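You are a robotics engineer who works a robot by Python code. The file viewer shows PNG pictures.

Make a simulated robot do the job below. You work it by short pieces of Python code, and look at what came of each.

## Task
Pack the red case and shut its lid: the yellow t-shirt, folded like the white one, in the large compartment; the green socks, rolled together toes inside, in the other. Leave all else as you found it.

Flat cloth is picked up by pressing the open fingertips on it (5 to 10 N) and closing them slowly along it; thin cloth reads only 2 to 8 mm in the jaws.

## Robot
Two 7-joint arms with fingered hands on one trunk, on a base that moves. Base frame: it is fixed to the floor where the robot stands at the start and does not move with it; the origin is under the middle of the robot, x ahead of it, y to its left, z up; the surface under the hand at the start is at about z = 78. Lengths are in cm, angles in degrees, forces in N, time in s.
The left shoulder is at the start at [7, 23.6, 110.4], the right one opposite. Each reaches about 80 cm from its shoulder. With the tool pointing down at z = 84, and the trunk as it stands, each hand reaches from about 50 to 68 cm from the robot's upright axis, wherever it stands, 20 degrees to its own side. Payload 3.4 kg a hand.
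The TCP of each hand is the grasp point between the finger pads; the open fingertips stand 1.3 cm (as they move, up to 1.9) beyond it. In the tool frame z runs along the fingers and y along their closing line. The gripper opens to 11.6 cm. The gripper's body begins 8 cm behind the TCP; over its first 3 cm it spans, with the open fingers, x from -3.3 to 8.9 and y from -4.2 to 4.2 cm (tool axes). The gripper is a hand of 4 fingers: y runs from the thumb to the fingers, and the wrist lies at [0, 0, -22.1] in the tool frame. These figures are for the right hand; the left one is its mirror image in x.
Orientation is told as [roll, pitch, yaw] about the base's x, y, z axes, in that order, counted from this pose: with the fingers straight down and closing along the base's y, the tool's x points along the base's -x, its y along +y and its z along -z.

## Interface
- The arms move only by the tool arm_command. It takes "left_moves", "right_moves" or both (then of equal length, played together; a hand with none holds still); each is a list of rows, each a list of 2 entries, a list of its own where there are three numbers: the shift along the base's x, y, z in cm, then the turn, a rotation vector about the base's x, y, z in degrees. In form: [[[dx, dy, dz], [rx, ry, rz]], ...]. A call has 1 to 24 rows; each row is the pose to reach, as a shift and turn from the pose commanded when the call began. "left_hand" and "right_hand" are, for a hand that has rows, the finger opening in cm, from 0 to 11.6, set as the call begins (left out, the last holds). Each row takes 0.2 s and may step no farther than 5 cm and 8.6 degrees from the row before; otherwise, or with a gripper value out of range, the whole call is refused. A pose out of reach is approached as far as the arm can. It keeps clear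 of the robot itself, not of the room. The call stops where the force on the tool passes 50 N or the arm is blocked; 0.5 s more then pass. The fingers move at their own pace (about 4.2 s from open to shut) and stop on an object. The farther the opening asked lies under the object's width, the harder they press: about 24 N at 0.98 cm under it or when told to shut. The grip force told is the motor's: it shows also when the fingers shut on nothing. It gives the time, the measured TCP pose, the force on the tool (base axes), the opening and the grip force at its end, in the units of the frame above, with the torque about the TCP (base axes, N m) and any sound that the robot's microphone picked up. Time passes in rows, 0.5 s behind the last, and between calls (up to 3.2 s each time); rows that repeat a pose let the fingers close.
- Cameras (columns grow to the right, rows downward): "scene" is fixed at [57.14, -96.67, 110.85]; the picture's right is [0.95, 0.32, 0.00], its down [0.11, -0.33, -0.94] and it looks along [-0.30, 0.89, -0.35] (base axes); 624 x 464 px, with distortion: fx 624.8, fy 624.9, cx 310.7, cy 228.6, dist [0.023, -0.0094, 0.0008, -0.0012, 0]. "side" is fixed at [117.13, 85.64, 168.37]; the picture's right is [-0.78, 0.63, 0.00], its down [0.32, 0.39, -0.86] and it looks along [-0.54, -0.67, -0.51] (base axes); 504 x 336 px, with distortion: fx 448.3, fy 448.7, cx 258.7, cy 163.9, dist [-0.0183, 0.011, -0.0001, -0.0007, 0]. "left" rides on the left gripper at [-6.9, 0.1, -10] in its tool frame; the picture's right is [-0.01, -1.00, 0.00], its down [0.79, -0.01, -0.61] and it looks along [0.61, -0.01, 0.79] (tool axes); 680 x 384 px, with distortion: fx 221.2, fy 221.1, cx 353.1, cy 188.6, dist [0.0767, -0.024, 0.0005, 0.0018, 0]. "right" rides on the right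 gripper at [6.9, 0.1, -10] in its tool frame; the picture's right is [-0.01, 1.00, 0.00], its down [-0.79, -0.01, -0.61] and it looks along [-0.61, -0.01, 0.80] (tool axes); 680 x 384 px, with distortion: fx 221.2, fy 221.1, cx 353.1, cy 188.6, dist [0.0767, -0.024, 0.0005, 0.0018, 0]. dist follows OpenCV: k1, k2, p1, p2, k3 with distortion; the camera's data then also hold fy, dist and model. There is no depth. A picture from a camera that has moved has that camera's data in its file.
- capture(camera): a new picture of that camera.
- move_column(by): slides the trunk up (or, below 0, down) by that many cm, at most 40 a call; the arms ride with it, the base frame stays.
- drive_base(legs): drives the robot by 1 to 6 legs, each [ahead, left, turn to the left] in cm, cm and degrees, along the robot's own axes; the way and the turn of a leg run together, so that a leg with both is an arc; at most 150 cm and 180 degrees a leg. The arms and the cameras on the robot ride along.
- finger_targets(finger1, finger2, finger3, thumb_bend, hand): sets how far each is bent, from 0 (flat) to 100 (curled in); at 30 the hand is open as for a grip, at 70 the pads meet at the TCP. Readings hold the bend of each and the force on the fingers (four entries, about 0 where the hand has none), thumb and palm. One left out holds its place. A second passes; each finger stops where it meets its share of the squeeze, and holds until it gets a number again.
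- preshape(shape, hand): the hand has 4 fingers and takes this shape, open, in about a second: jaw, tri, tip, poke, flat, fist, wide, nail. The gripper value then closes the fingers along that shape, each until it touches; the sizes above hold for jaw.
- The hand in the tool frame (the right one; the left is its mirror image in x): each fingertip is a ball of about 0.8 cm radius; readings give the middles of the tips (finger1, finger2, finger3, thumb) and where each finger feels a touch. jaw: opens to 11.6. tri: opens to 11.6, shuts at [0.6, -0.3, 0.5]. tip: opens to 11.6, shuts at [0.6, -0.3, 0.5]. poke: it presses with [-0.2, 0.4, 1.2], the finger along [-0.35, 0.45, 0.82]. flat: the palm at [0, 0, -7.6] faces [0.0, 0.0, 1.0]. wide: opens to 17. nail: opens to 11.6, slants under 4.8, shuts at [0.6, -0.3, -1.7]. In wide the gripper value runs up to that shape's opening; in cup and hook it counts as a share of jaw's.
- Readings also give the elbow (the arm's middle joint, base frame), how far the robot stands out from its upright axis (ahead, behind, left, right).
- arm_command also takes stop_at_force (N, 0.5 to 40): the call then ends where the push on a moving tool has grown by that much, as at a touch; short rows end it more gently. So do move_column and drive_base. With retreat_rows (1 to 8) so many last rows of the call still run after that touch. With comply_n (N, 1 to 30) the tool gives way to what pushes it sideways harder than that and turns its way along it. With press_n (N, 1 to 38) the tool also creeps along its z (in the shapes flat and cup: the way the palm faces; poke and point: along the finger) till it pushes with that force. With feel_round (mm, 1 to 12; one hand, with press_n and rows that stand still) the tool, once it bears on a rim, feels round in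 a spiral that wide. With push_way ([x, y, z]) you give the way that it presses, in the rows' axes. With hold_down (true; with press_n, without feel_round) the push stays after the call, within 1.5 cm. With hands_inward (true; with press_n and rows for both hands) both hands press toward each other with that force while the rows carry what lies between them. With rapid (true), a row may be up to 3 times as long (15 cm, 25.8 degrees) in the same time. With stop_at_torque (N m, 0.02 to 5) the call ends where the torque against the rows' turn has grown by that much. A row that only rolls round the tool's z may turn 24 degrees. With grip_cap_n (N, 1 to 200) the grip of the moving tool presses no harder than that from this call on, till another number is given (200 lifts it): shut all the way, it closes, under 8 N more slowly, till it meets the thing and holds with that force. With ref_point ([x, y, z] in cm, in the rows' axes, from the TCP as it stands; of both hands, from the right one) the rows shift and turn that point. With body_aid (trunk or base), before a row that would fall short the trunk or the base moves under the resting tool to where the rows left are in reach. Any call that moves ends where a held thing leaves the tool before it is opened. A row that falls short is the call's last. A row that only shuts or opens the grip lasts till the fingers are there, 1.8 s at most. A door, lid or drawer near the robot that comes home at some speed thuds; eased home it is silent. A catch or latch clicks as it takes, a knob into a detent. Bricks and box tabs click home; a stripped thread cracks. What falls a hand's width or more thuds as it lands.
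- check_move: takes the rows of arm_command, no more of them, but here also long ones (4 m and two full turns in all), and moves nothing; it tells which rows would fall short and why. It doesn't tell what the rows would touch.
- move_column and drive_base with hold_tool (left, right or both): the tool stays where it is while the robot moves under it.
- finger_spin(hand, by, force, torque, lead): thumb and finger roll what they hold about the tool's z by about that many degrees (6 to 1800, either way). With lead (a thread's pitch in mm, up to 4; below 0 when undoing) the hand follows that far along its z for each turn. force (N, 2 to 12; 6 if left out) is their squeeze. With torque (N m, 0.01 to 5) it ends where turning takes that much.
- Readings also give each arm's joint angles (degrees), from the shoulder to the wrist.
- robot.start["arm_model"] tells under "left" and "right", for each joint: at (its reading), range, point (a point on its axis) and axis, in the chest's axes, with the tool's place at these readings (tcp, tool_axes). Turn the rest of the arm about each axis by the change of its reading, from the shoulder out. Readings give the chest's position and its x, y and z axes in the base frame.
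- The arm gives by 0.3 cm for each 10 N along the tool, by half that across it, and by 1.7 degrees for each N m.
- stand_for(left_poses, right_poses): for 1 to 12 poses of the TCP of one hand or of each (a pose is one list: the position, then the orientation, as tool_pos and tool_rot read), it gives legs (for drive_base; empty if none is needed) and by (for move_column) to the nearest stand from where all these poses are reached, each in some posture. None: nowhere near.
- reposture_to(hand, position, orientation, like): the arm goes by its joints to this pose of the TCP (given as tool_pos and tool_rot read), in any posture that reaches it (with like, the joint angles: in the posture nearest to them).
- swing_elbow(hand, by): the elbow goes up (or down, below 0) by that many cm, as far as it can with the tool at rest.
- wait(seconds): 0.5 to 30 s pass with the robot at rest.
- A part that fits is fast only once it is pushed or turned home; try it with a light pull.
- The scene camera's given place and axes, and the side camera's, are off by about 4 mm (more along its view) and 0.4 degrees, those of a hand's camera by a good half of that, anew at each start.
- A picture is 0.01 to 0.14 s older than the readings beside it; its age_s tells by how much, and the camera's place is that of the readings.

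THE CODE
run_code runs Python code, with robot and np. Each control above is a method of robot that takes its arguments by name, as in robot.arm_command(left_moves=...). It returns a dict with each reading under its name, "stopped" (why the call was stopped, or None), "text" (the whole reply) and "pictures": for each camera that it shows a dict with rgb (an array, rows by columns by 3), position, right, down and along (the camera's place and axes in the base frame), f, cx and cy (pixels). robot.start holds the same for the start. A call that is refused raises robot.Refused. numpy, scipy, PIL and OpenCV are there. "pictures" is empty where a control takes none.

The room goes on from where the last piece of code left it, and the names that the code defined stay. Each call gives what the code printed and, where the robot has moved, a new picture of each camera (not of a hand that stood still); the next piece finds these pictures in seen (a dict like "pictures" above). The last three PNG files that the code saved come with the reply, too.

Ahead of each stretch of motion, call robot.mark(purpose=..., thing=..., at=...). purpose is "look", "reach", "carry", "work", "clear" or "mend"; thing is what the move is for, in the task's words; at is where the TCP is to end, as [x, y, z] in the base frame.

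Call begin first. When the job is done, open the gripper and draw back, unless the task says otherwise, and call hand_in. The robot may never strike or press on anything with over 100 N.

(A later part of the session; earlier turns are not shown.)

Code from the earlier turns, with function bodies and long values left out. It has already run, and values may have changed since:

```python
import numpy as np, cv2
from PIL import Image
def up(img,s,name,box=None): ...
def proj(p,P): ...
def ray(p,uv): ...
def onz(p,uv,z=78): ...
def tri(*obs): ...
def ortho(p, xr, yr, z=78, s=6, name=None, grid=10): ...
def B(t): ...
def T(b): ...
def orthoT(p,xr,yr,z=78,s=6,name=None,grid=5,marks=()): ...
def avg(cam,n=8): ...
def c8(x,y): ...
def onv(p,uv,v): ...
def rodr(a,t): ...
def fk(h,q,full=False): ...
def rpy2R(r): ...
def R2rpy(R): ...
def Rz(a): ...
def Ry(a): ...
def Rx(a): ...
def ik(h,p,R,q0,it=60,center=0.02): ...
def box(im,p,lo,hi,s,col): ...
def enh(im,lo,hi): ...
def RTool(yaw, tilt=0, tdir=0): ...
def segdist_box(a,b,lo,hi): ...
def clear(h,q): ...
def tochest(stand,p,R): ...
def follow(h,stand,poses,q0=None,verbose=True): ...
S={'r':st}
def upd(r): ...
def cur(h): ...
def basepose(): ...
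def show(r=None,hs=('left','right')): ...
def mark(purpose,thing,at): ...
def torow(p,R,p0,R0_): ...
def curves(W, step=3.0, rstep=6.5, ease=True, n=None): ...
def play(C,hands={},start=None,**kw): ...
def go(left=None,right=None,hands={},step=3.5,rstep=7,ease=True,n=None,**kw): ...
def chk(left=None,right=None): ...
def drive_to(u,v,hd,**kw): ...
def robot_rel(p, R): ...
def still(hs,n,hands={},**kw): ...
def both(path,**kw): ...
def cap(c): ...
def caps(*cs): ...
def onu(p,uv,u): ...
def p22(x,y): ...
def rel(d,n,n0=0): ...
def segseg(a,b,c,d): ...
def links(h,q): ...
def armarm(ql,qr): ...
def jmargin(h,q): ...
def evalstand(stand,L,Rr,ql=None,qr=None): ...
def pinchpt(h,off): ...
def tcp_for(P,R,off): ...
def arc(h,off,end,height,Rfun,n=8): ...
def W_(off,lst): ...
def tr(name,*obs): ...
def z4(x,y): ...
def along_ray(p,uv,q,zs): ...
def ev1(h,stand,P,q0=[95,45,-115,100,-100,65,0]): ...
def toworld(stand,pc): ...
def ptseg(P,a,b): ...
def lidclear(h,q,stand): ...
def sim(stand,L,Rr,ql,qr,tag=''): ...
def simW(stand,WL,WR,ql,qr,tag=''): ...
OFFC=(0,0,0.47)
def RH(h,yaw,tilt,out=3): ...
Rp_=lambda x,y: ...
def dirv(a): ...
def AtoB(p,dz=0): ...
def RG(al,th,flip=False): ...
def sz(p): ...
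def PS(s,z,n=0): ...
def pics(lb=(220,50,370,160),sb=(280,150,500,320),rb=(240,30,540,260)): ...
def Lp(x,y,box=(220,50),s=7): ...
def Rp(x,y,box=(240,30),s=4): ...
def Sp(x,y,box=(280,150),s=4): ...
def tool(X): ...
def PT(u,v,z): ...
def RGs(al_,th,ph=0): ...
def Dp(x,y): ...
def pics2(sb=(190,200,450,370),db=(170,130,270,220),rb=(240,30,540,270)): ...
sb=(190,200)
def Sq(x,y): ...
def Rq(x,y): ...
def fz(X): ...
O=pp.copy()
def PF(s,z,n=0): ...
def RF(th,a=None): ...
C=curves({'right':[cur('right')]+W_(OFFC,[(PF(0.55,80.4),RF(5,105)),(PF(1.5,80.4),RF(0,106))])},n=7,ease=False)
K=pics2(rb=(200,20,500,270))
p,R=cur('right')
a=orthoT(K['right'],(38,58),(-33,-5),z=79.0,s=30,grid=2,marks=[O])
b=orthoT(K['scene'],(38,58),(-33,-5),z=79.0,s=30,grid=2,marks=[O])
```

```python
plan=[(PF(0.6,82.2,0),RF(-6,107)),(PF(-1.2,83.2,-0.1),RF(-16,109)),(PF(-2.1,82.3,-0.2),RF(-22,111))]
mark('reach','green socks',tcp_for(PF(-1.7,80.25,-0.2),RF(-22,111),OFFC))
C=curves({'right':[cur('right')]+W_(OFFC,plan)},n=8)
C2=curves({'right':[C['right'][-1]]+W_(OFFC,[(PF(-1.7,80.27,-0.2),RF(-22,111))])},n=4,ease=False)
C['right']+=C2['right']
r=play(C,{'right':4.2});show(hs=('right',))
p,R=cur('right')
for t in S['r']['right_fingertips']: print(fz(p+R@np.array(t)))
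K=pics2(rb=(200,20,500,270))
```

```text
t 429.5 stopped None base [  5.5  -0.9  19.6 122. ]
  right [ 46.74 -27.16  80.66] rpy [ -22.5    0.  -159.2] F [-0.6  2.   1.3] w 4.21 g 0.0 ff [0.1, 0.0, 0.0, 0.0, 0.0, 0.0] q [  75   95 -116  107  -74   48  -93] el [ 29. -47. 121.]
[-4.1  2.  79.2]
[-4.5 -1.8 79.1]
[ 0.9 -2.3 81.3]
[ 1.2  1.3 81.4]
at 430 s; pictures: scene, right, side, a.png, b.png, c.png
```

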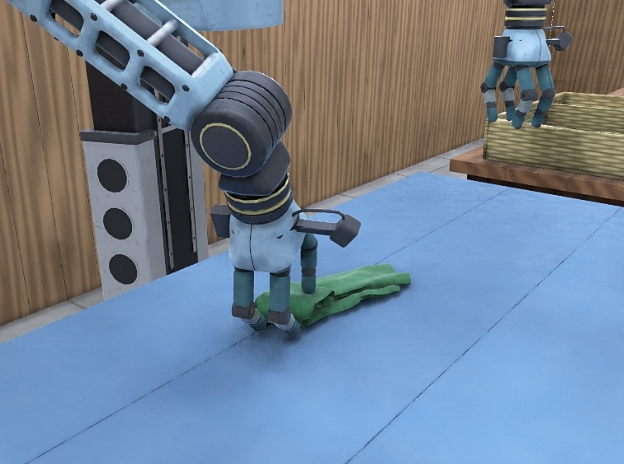

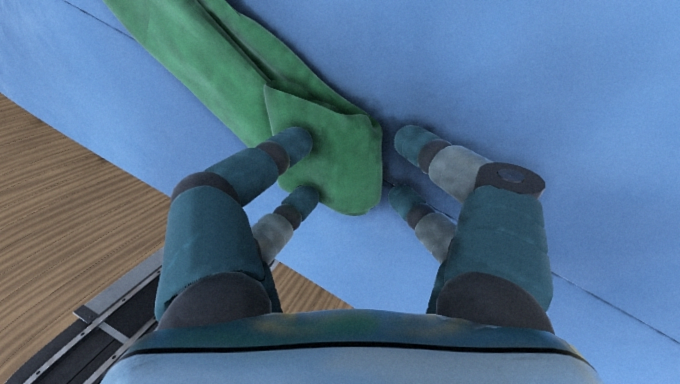

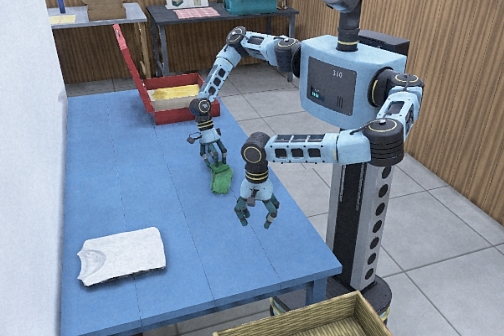

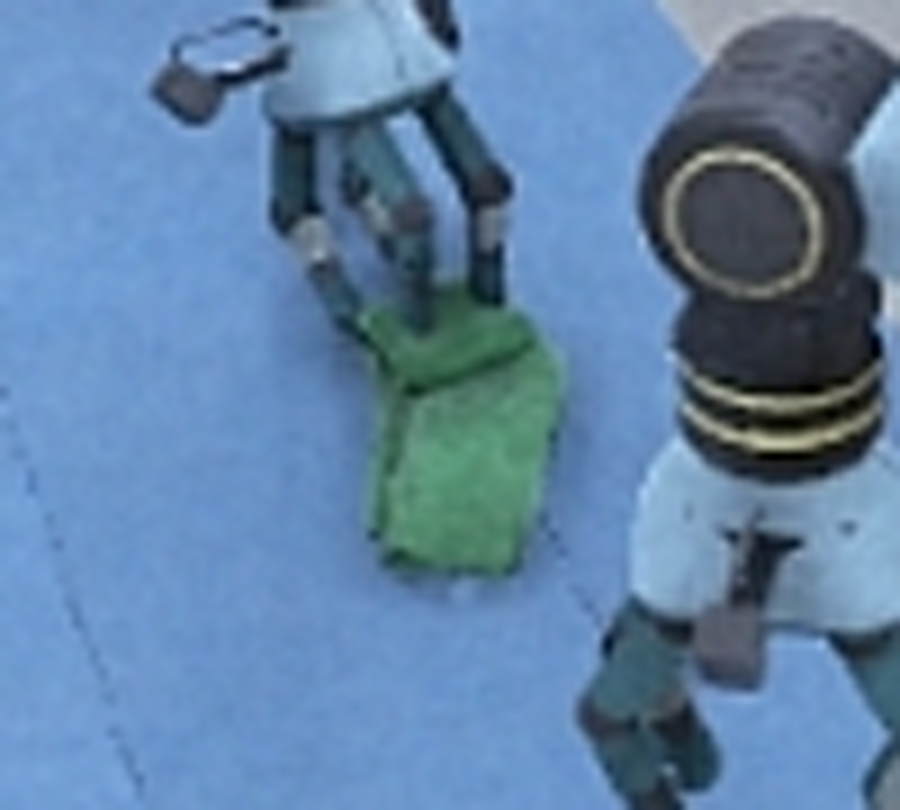

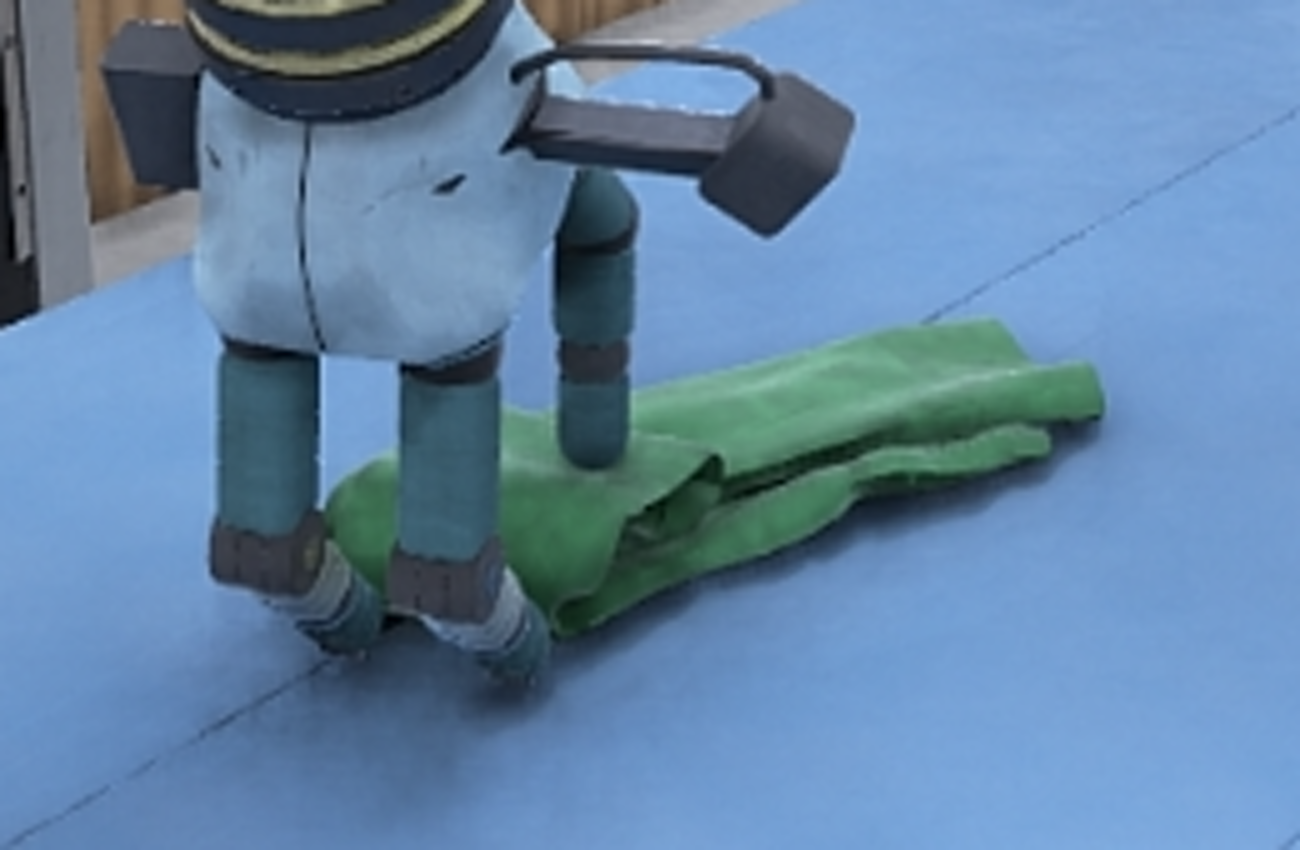

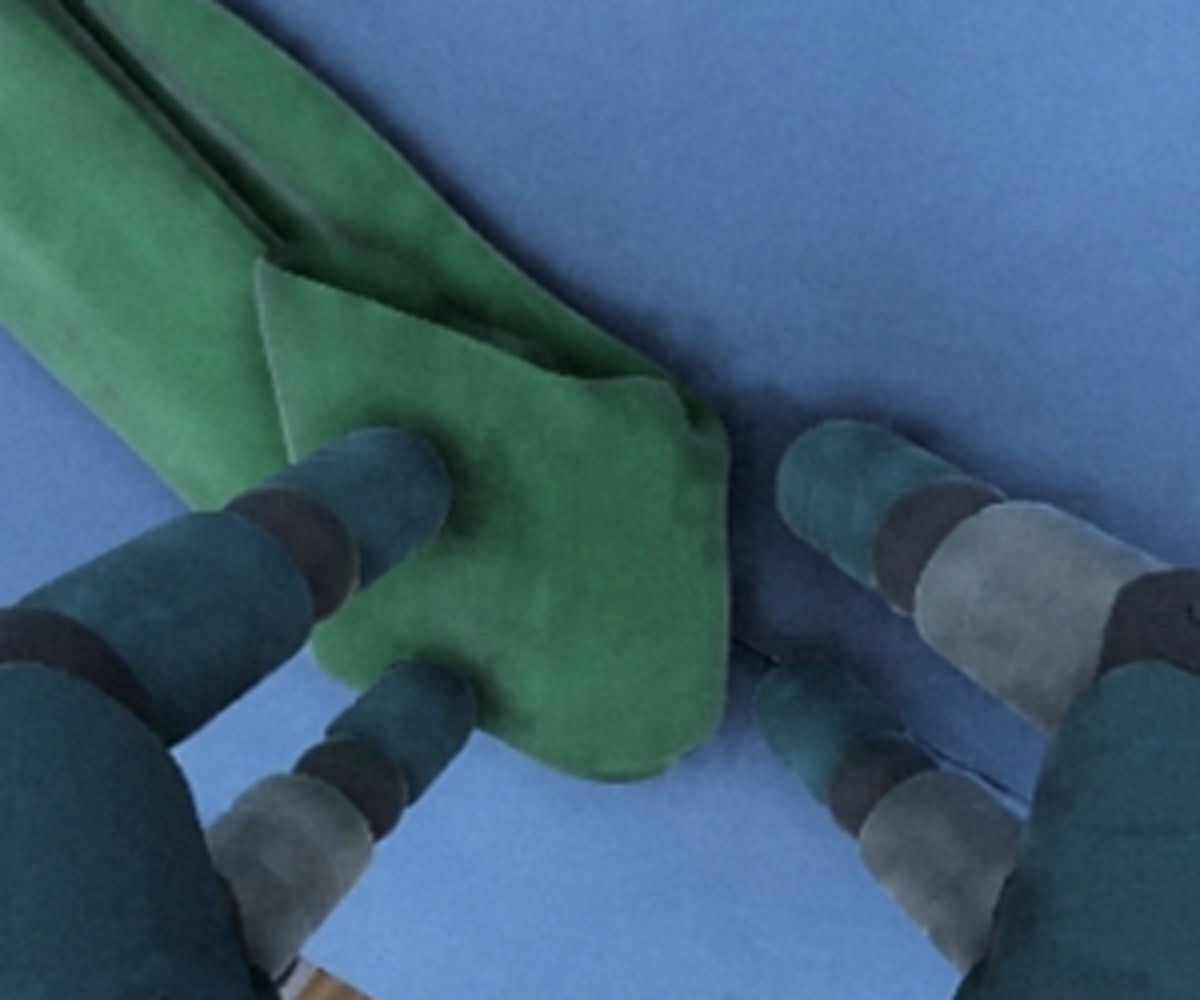

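```python
mark('work','green socks',cur('right')[0]+0.4*dirv(111))
rows=rel(0.4*dirv(111),3);rows+= [rows[-1]]*7
r=upd(robot.arm_command(right_moves=rows,right_hand=0))
show(hs=('right',));print(S['r']['right_fingertips'])
K=pics2(rb=(200,20,500,270))
```

```text
t 432.0 stopped None base [  5.5  -0.9  19.6 122. ]
  right [ 46.57 -26.84  80.73] rpy [-2.250e+01  1.000e-01 -1.592e+02] F [-0.8  2.5  1.8] w 0.0 g 24.0 ff [0.1, 0.0, 0.0, 0.0, 0.0, 0.0] q [  75   95 -116  108  -74   48  -92] el [ 29. -47. 121.]
[[1.94, 1.0, 0.49], [-1.91, 1.02, 0.66], [-1.86, -0.9, 0.59], [1.97, -0.99, 0.51]]
at 432 s; pictures: scene, right, side, a.png, b.png, c.png
```

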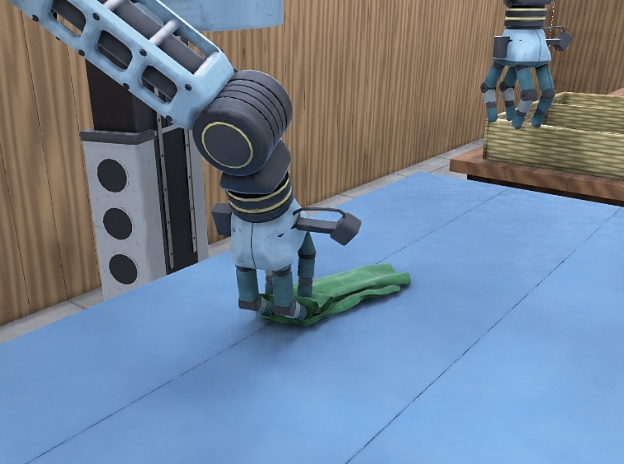

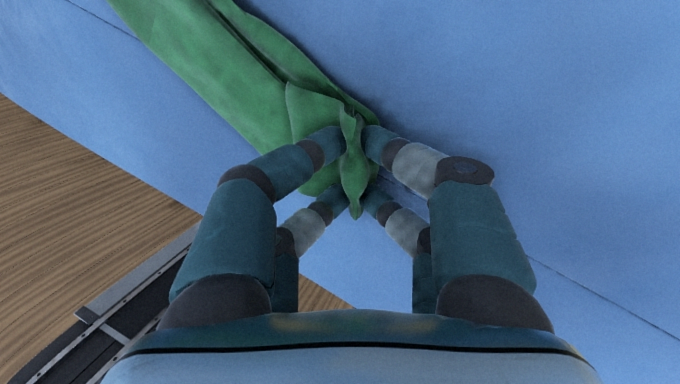

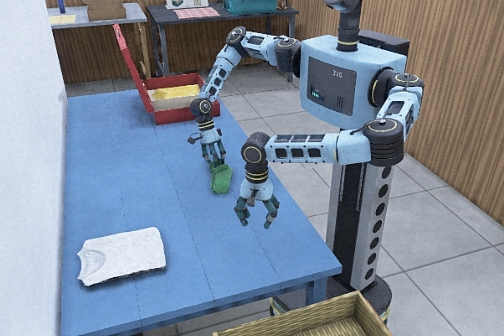

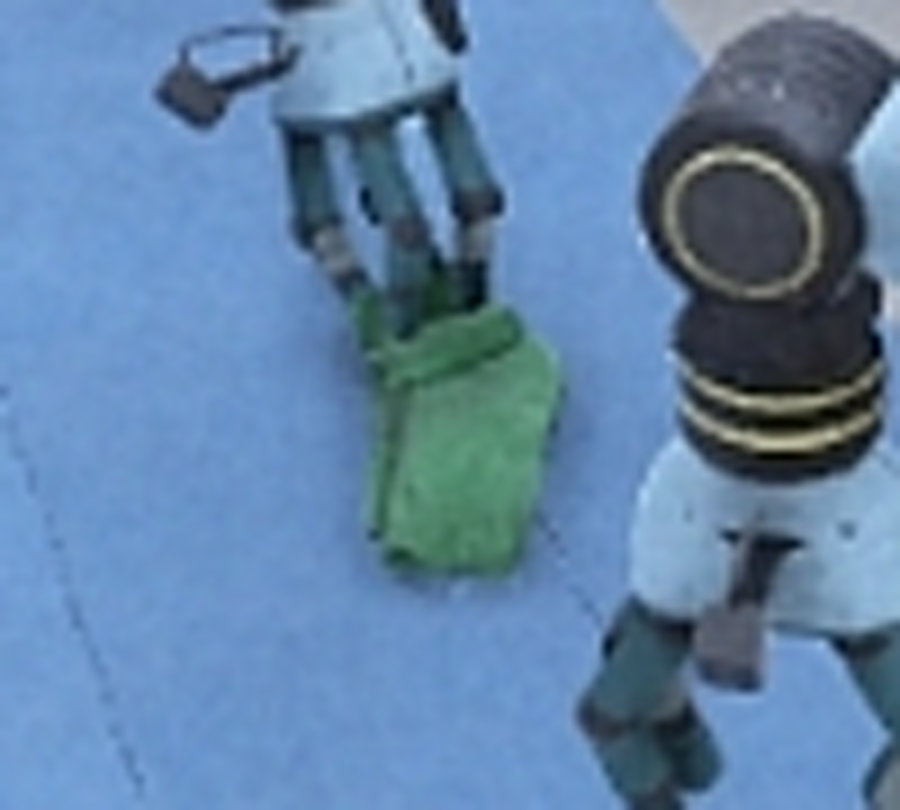

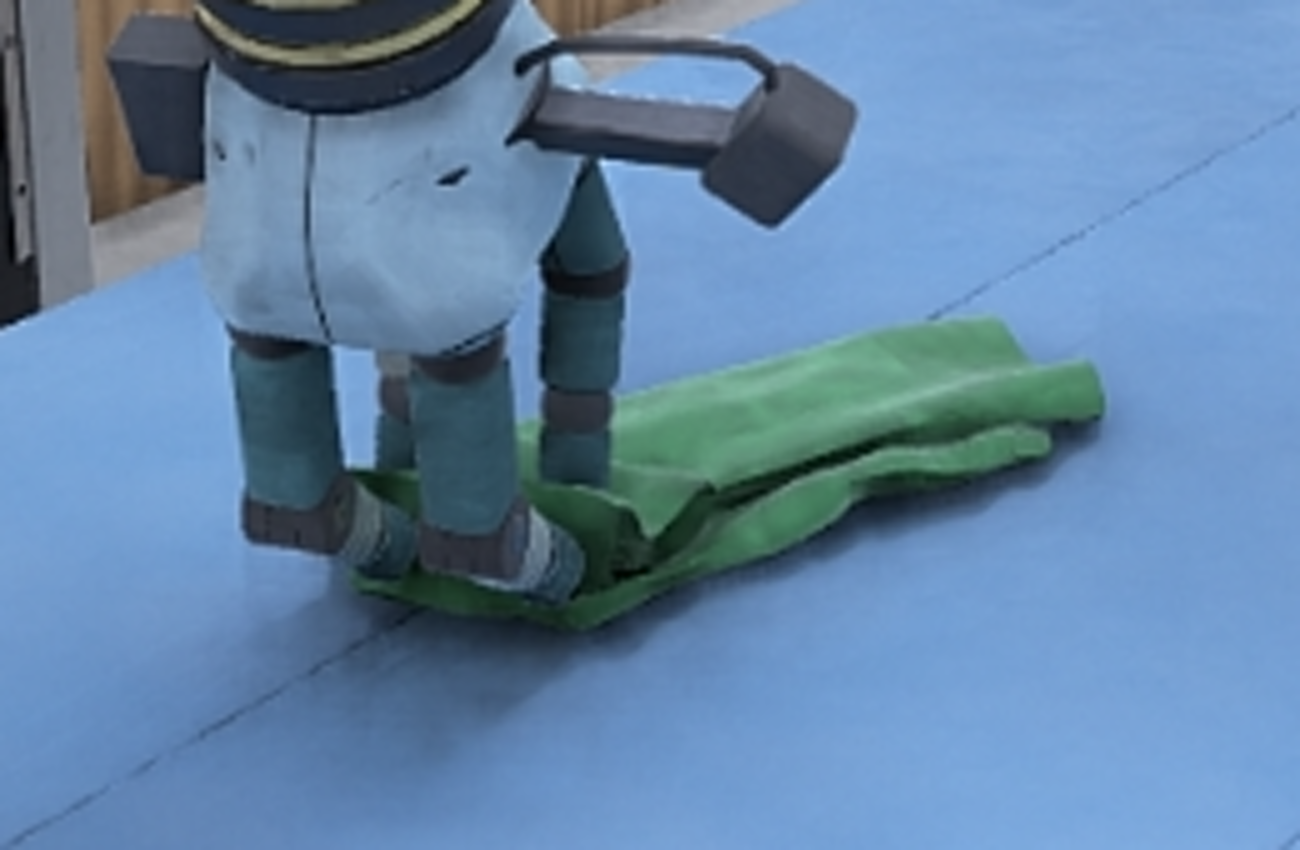

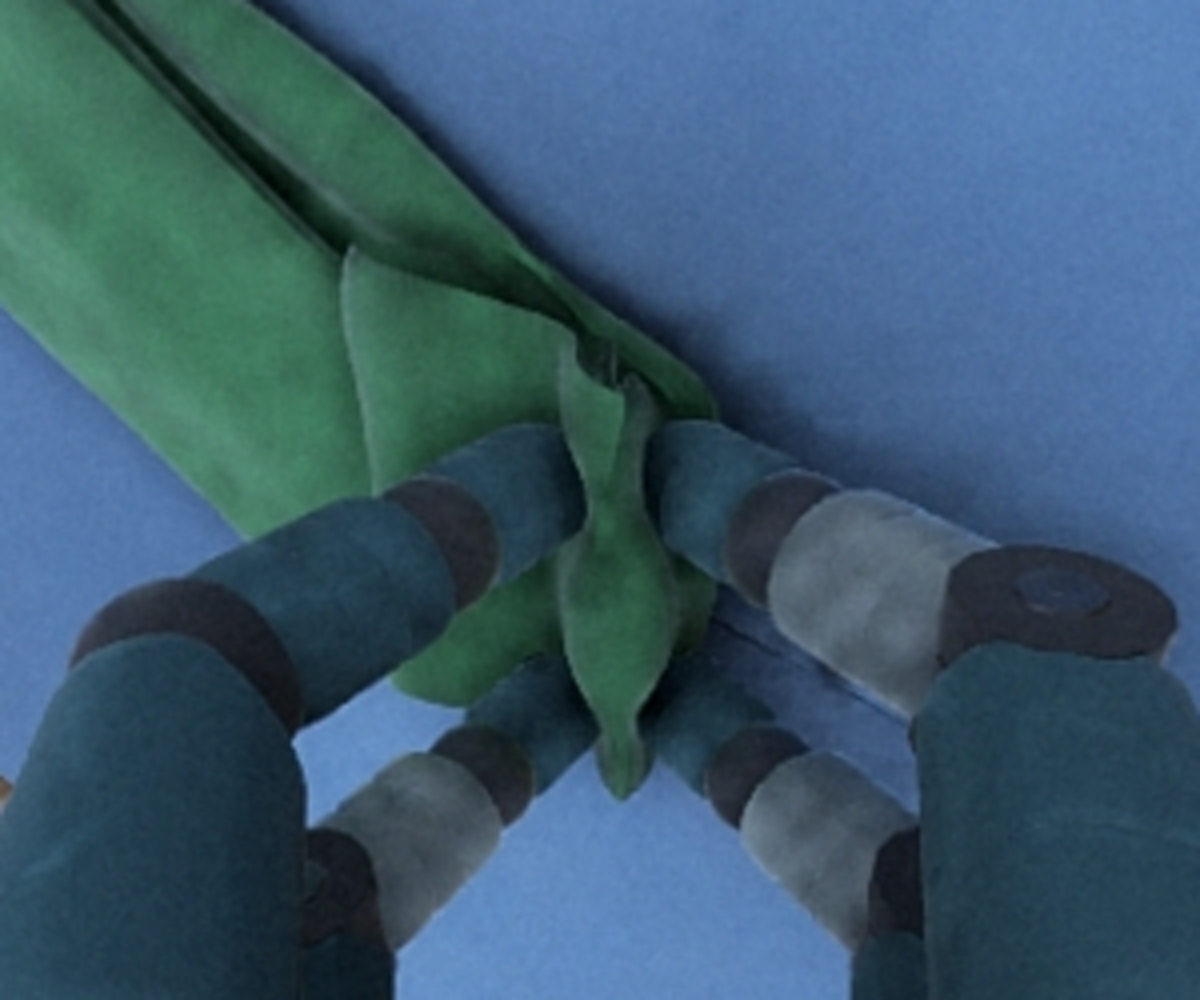

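```python
plan=[(PF(-0.7,82.2,-0.25),RF(-6,108)),(PT(45.9,-24.0,83.2),RF(14,98)),(PT(46.2,-21.8,83.0),RF(34,86)),(PT(46.7,-20.2,81.5),RF(46,76))]
W=W_(OFFC,plan)
r=chk(right=W)
mark('work','green socks',W[-1][0])
r=go(right=W,step=1.0,rstep=6)
show(hs=('right',))
K=pics2(rb=(170,20,470,270))
```

```text
every row is in reach
right fingertips at the last pose, as now bent (base frame): [[38.4, -36.3, 82.2], [35.2, -34.3, 82.1], [36.0, -33.2, 80.8], [39.2, -35.2, 80.7]]
t 435.4 stopped None base [  5.5  -0.9  19.6 122. ]
  right [ 46.77 -19.73  81.81] rpy [ 46.2  -0.3 166. ] F [-1.   1.   2.3] w 0.07 g 24.5 ff [0.0, 0.0, 0.2, 0.0, 0.0, 0.1] q [  72   42 -113   97 -104  104    7] el [ 45. -29. 114.]
at 436 s; pictures: scene, right, side, a.png, b.png, c.png
```

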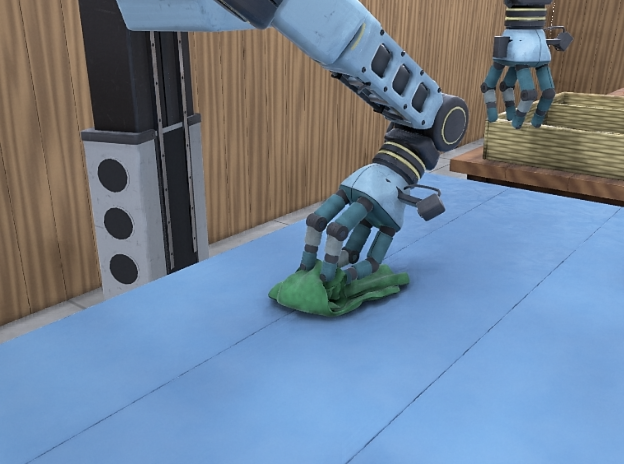

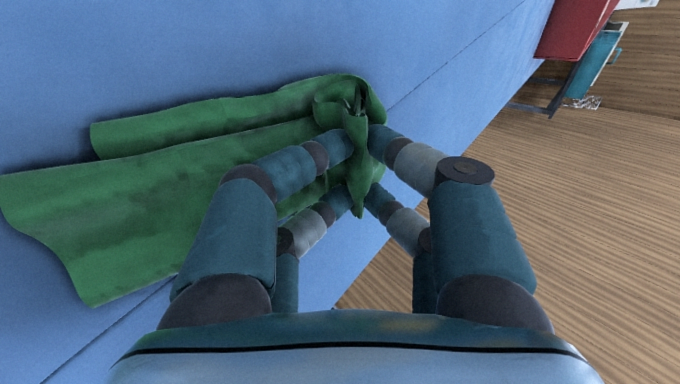

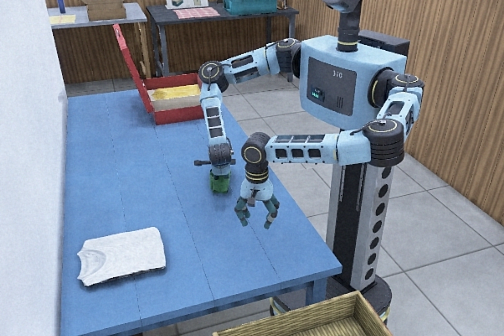

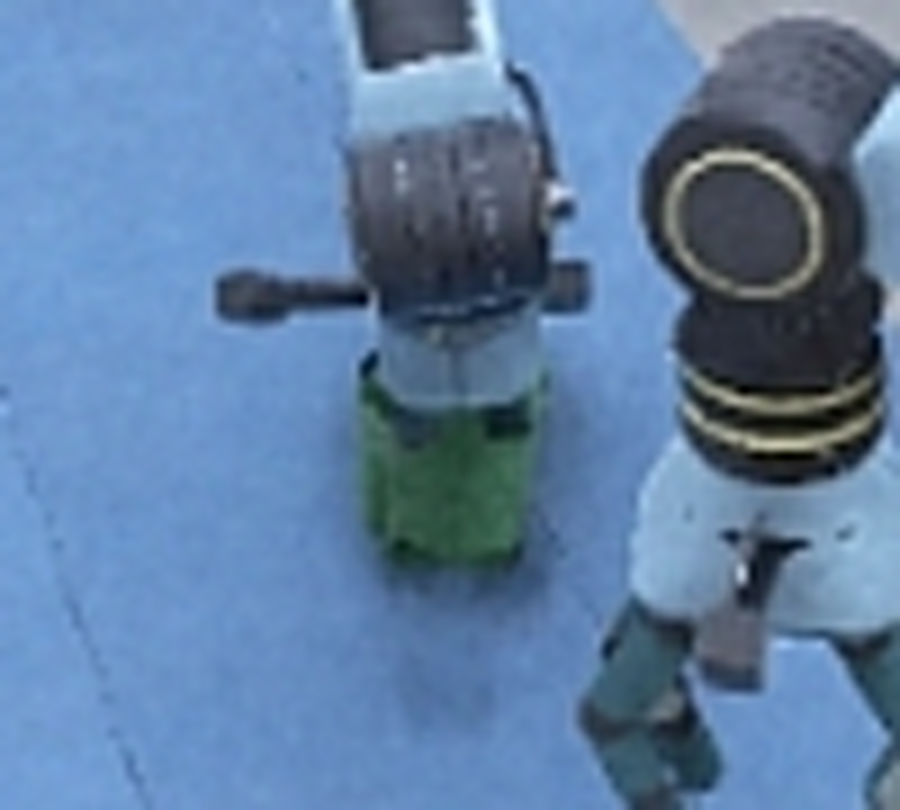

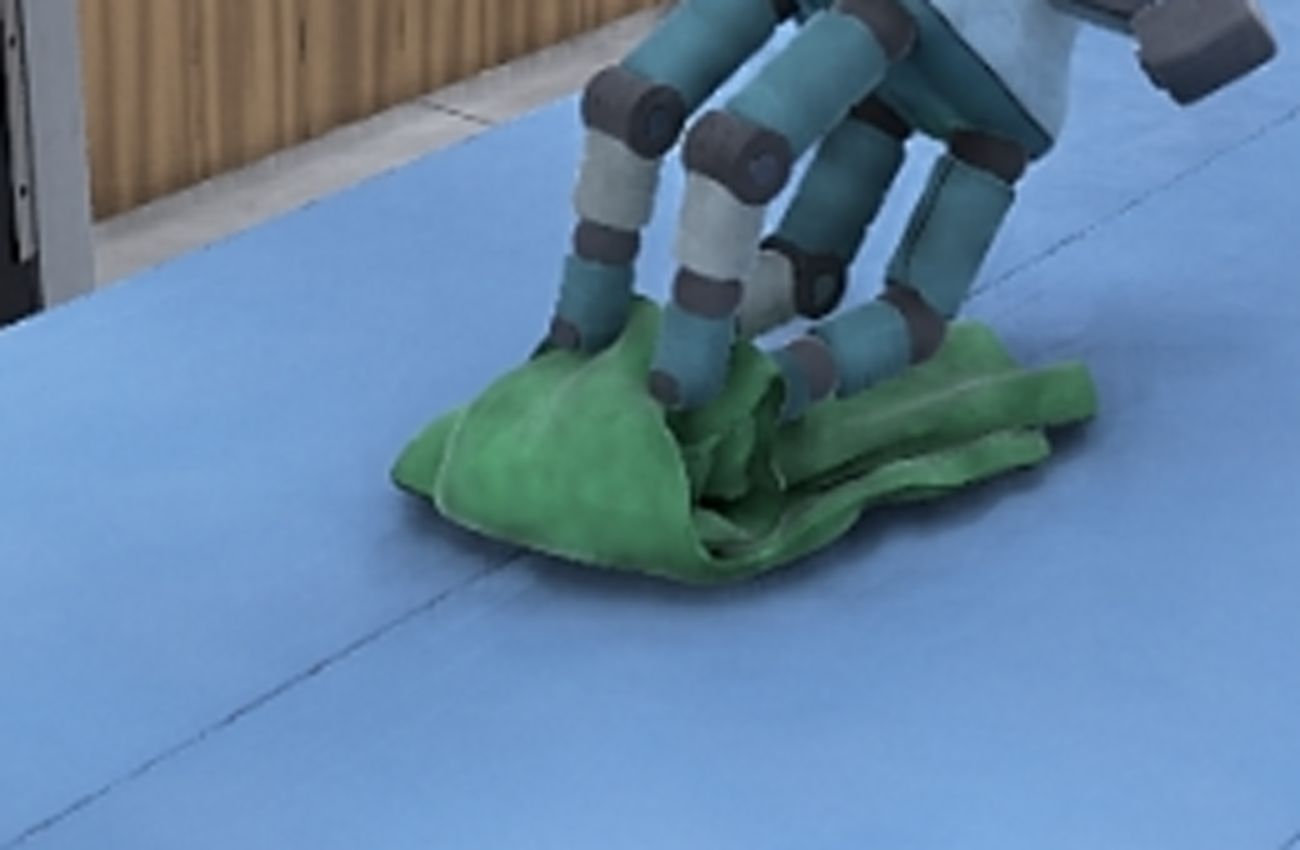

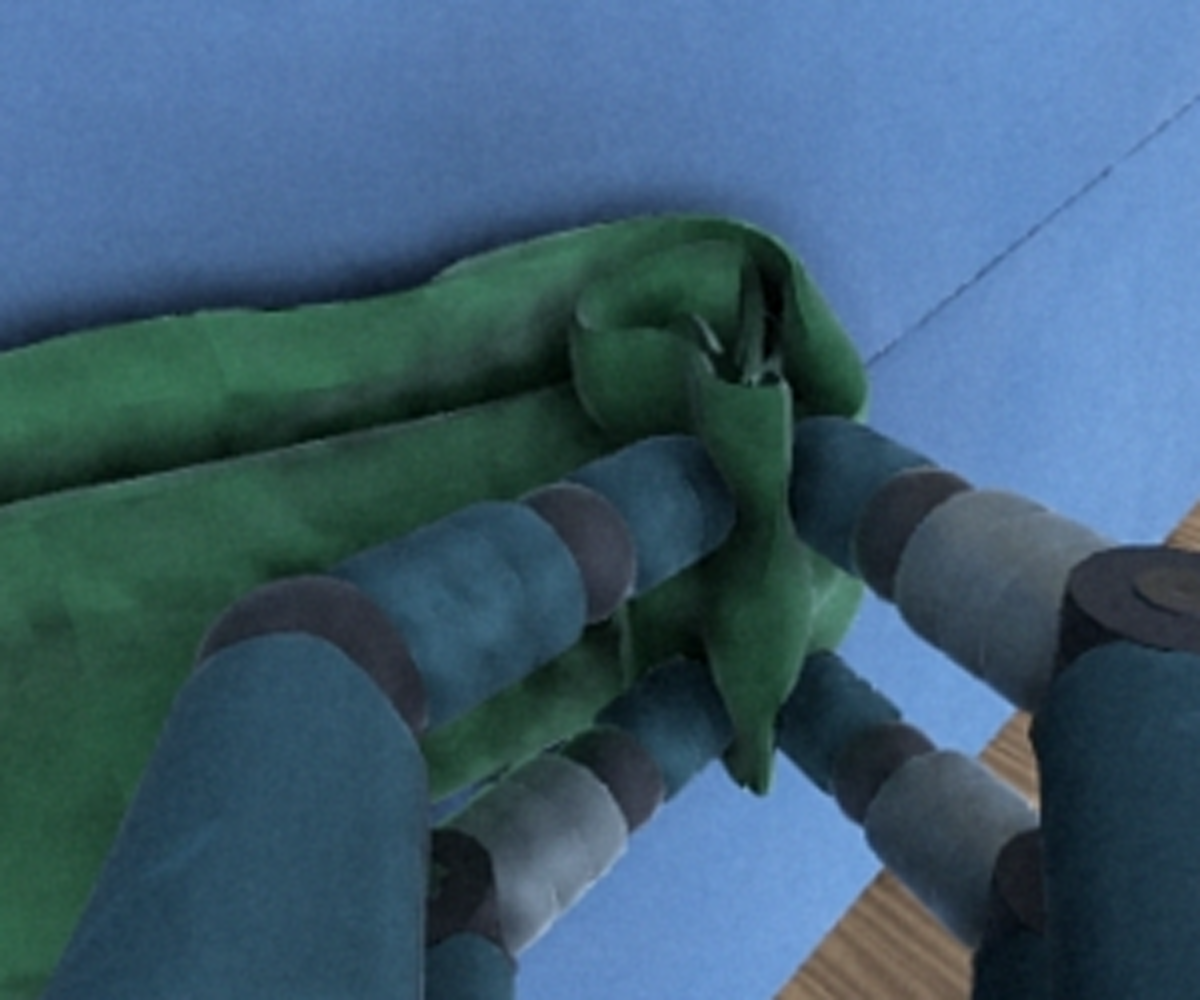

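```python
pp=pinchpt('right',OFFC);print(pp)
e=dirv(71)
plan=[(pp+1.0*e+np.array([0,0,-0.4]),RF(47,75)),(pp+2.6*e+np.array([0,0,-0.6]),RF(48,73))]
W=W_(OFFC,plan)
r=chk(right=W)
mark('work','green socks',W[-1][0])
r=go(right=W,n=6)
show(hs=('right',))
K=pics2(rb=(170,20,470,270))
```

```text
[ 46.68619163 -20.06316145  81.48469717]
every row is in reach
right fingertips at the last pose, as now bent (base frame): [[39.8, -34.6, 81.6], [36.9, -32.2, 81.6], [37.6, -31.1, 80.3], [40.7, -33.2, 80.5]]
t 437.2 stopped None base [  5.5  -0.9  19.6 122. ]
  right [ 47.62 -17.3   81.16] rpy [ 47.9   0.2 163.2] F [-1.5  0.5  2.6] w 0.07 g 24.5 ff [0.1, 0.1, 0.0, 0.0, 0.0, 0.0] q [  71   35 -112   88 -102  105    7] el [ 45. -26. 113.]
at 437 s; pictures: scene, right, side, a.png, b.png, c.png
```

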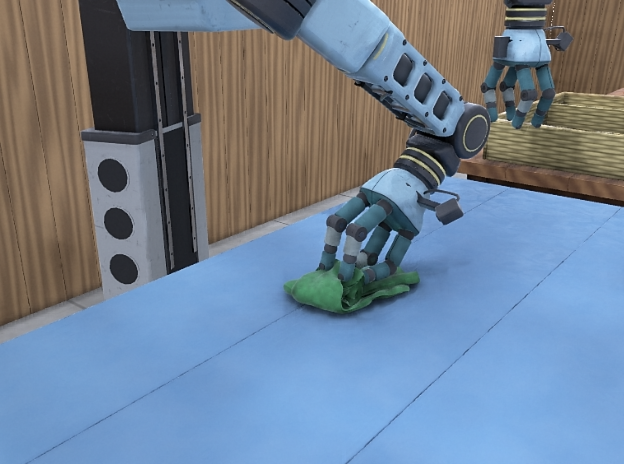

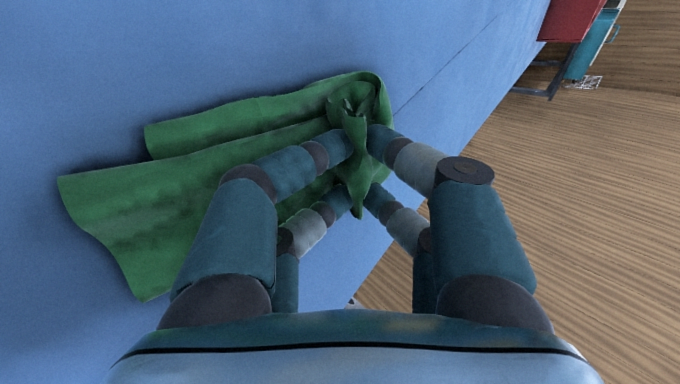

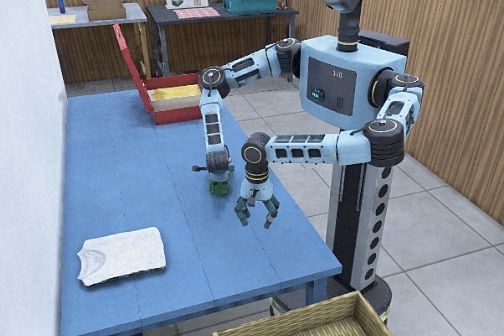

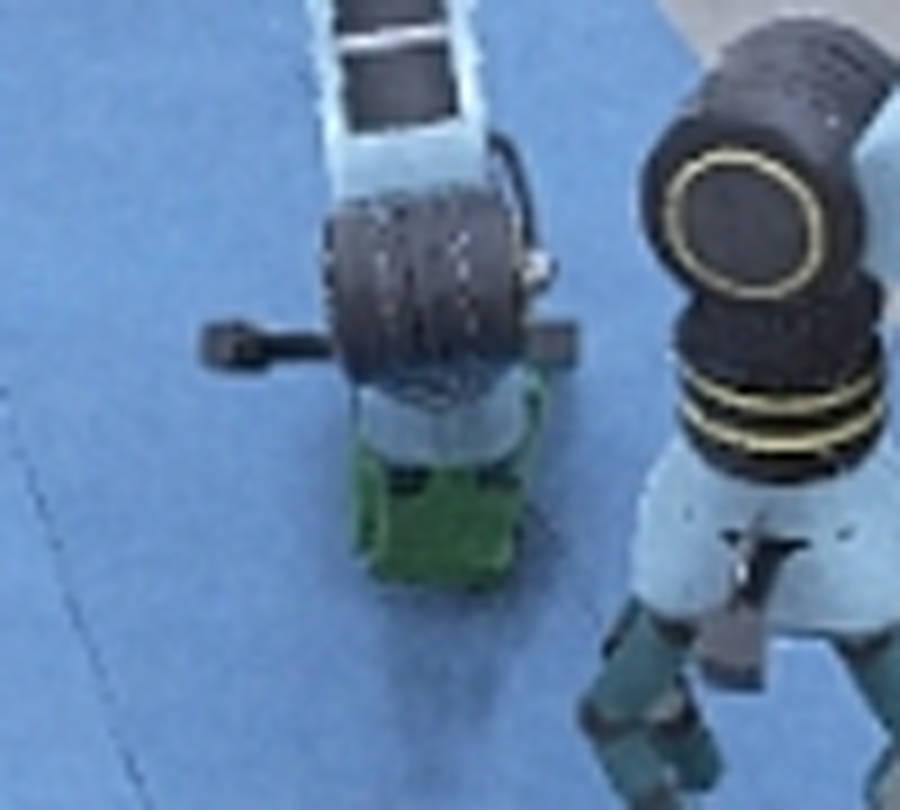

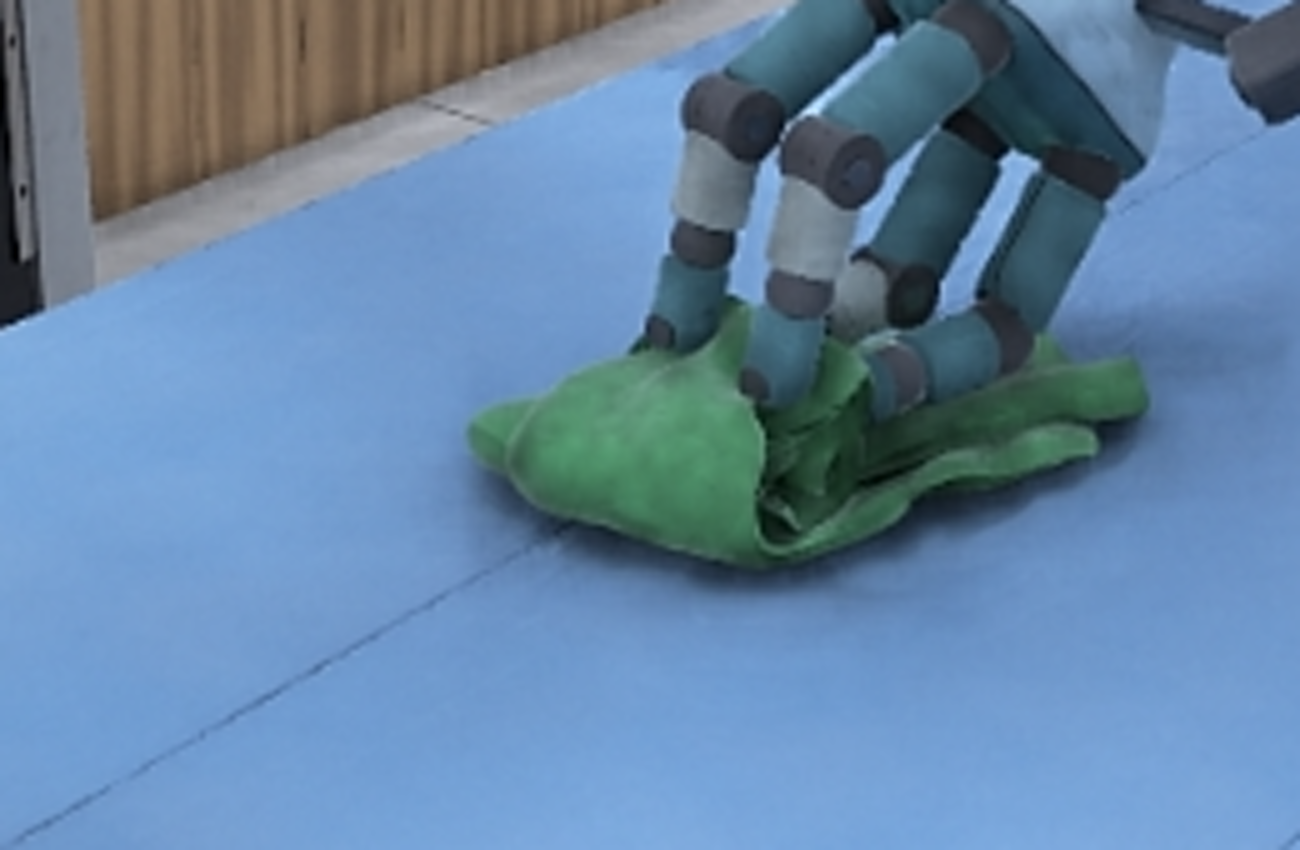

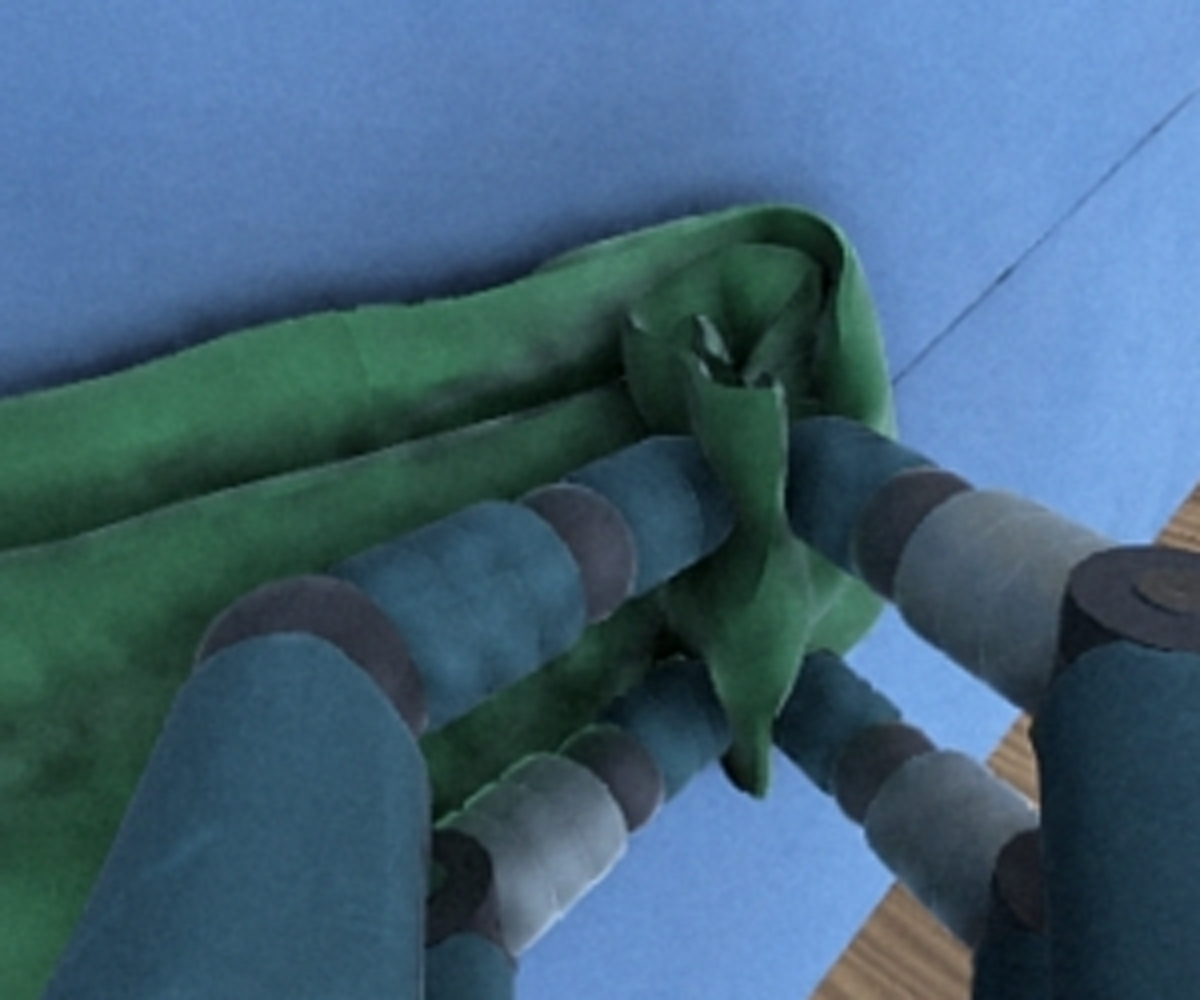

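```python
pp=pinchpt('right',OFFC);O=pp.copy();af=73;f=dirv(af);g_=dirv(af-90);print(O)
mark('clear','green socks',tcp_for(PF(1.6,80.8),RF(15),OFFC))
C=curves({'right':[cur('right')]+W_(OFFC,[(PF(0.5,80.9),RF(27))])},n=5)
C['right']=[cur('right')]+C['right']+[C['right'][-1]]
r=play(C,{'right':1.6});show(hs=('right',))
C=curves({'right':[cur('right')]+W_(OFFC,[(PF(1.7,80.8),RF(14))])},n=5)
C['right']=[cur('right')]+C['right']+[C['right'][-1]]
r=play(C,{'right':4.2});show(hs=('right',))
K=pics2(rb=(200,20,500,270))
```

```text
[ 47.52204556 -17.63161833  80.84490141]
t 439.4 stopped None base [  5.5  -0.9  19.6 122. ]
  right [ 47.74 -16.95  81.39] rpy [ 2.720e+01 -1.000e-01  1.626e+02] F [-1.   1.7  1.7] w 1.17 g 1.2 ff [0.1, 0.0, 0.0, 0.0, 0.0, 0.0] q [  73   52 -108  106 -107   90    7] el [ 44. -33. 116.]
t 441.7 stopped None base [  5.5  -0.9  19.6 122. ]
  right [ 48.09 -15.98  81.2 ] rpy [ 14.1   0.2 163. ] F [-1.4  0.9  2. ] w 4.22 g 0.0 ff [0.0, 0.0, 0.0, 0.0, 0.0, 0.1] q [  72   60 -106  114 -111   79    6] el [ 41. -37. 116.]
at 442 s; pictures: scene, right, side, a.png, b.png, c.png
```

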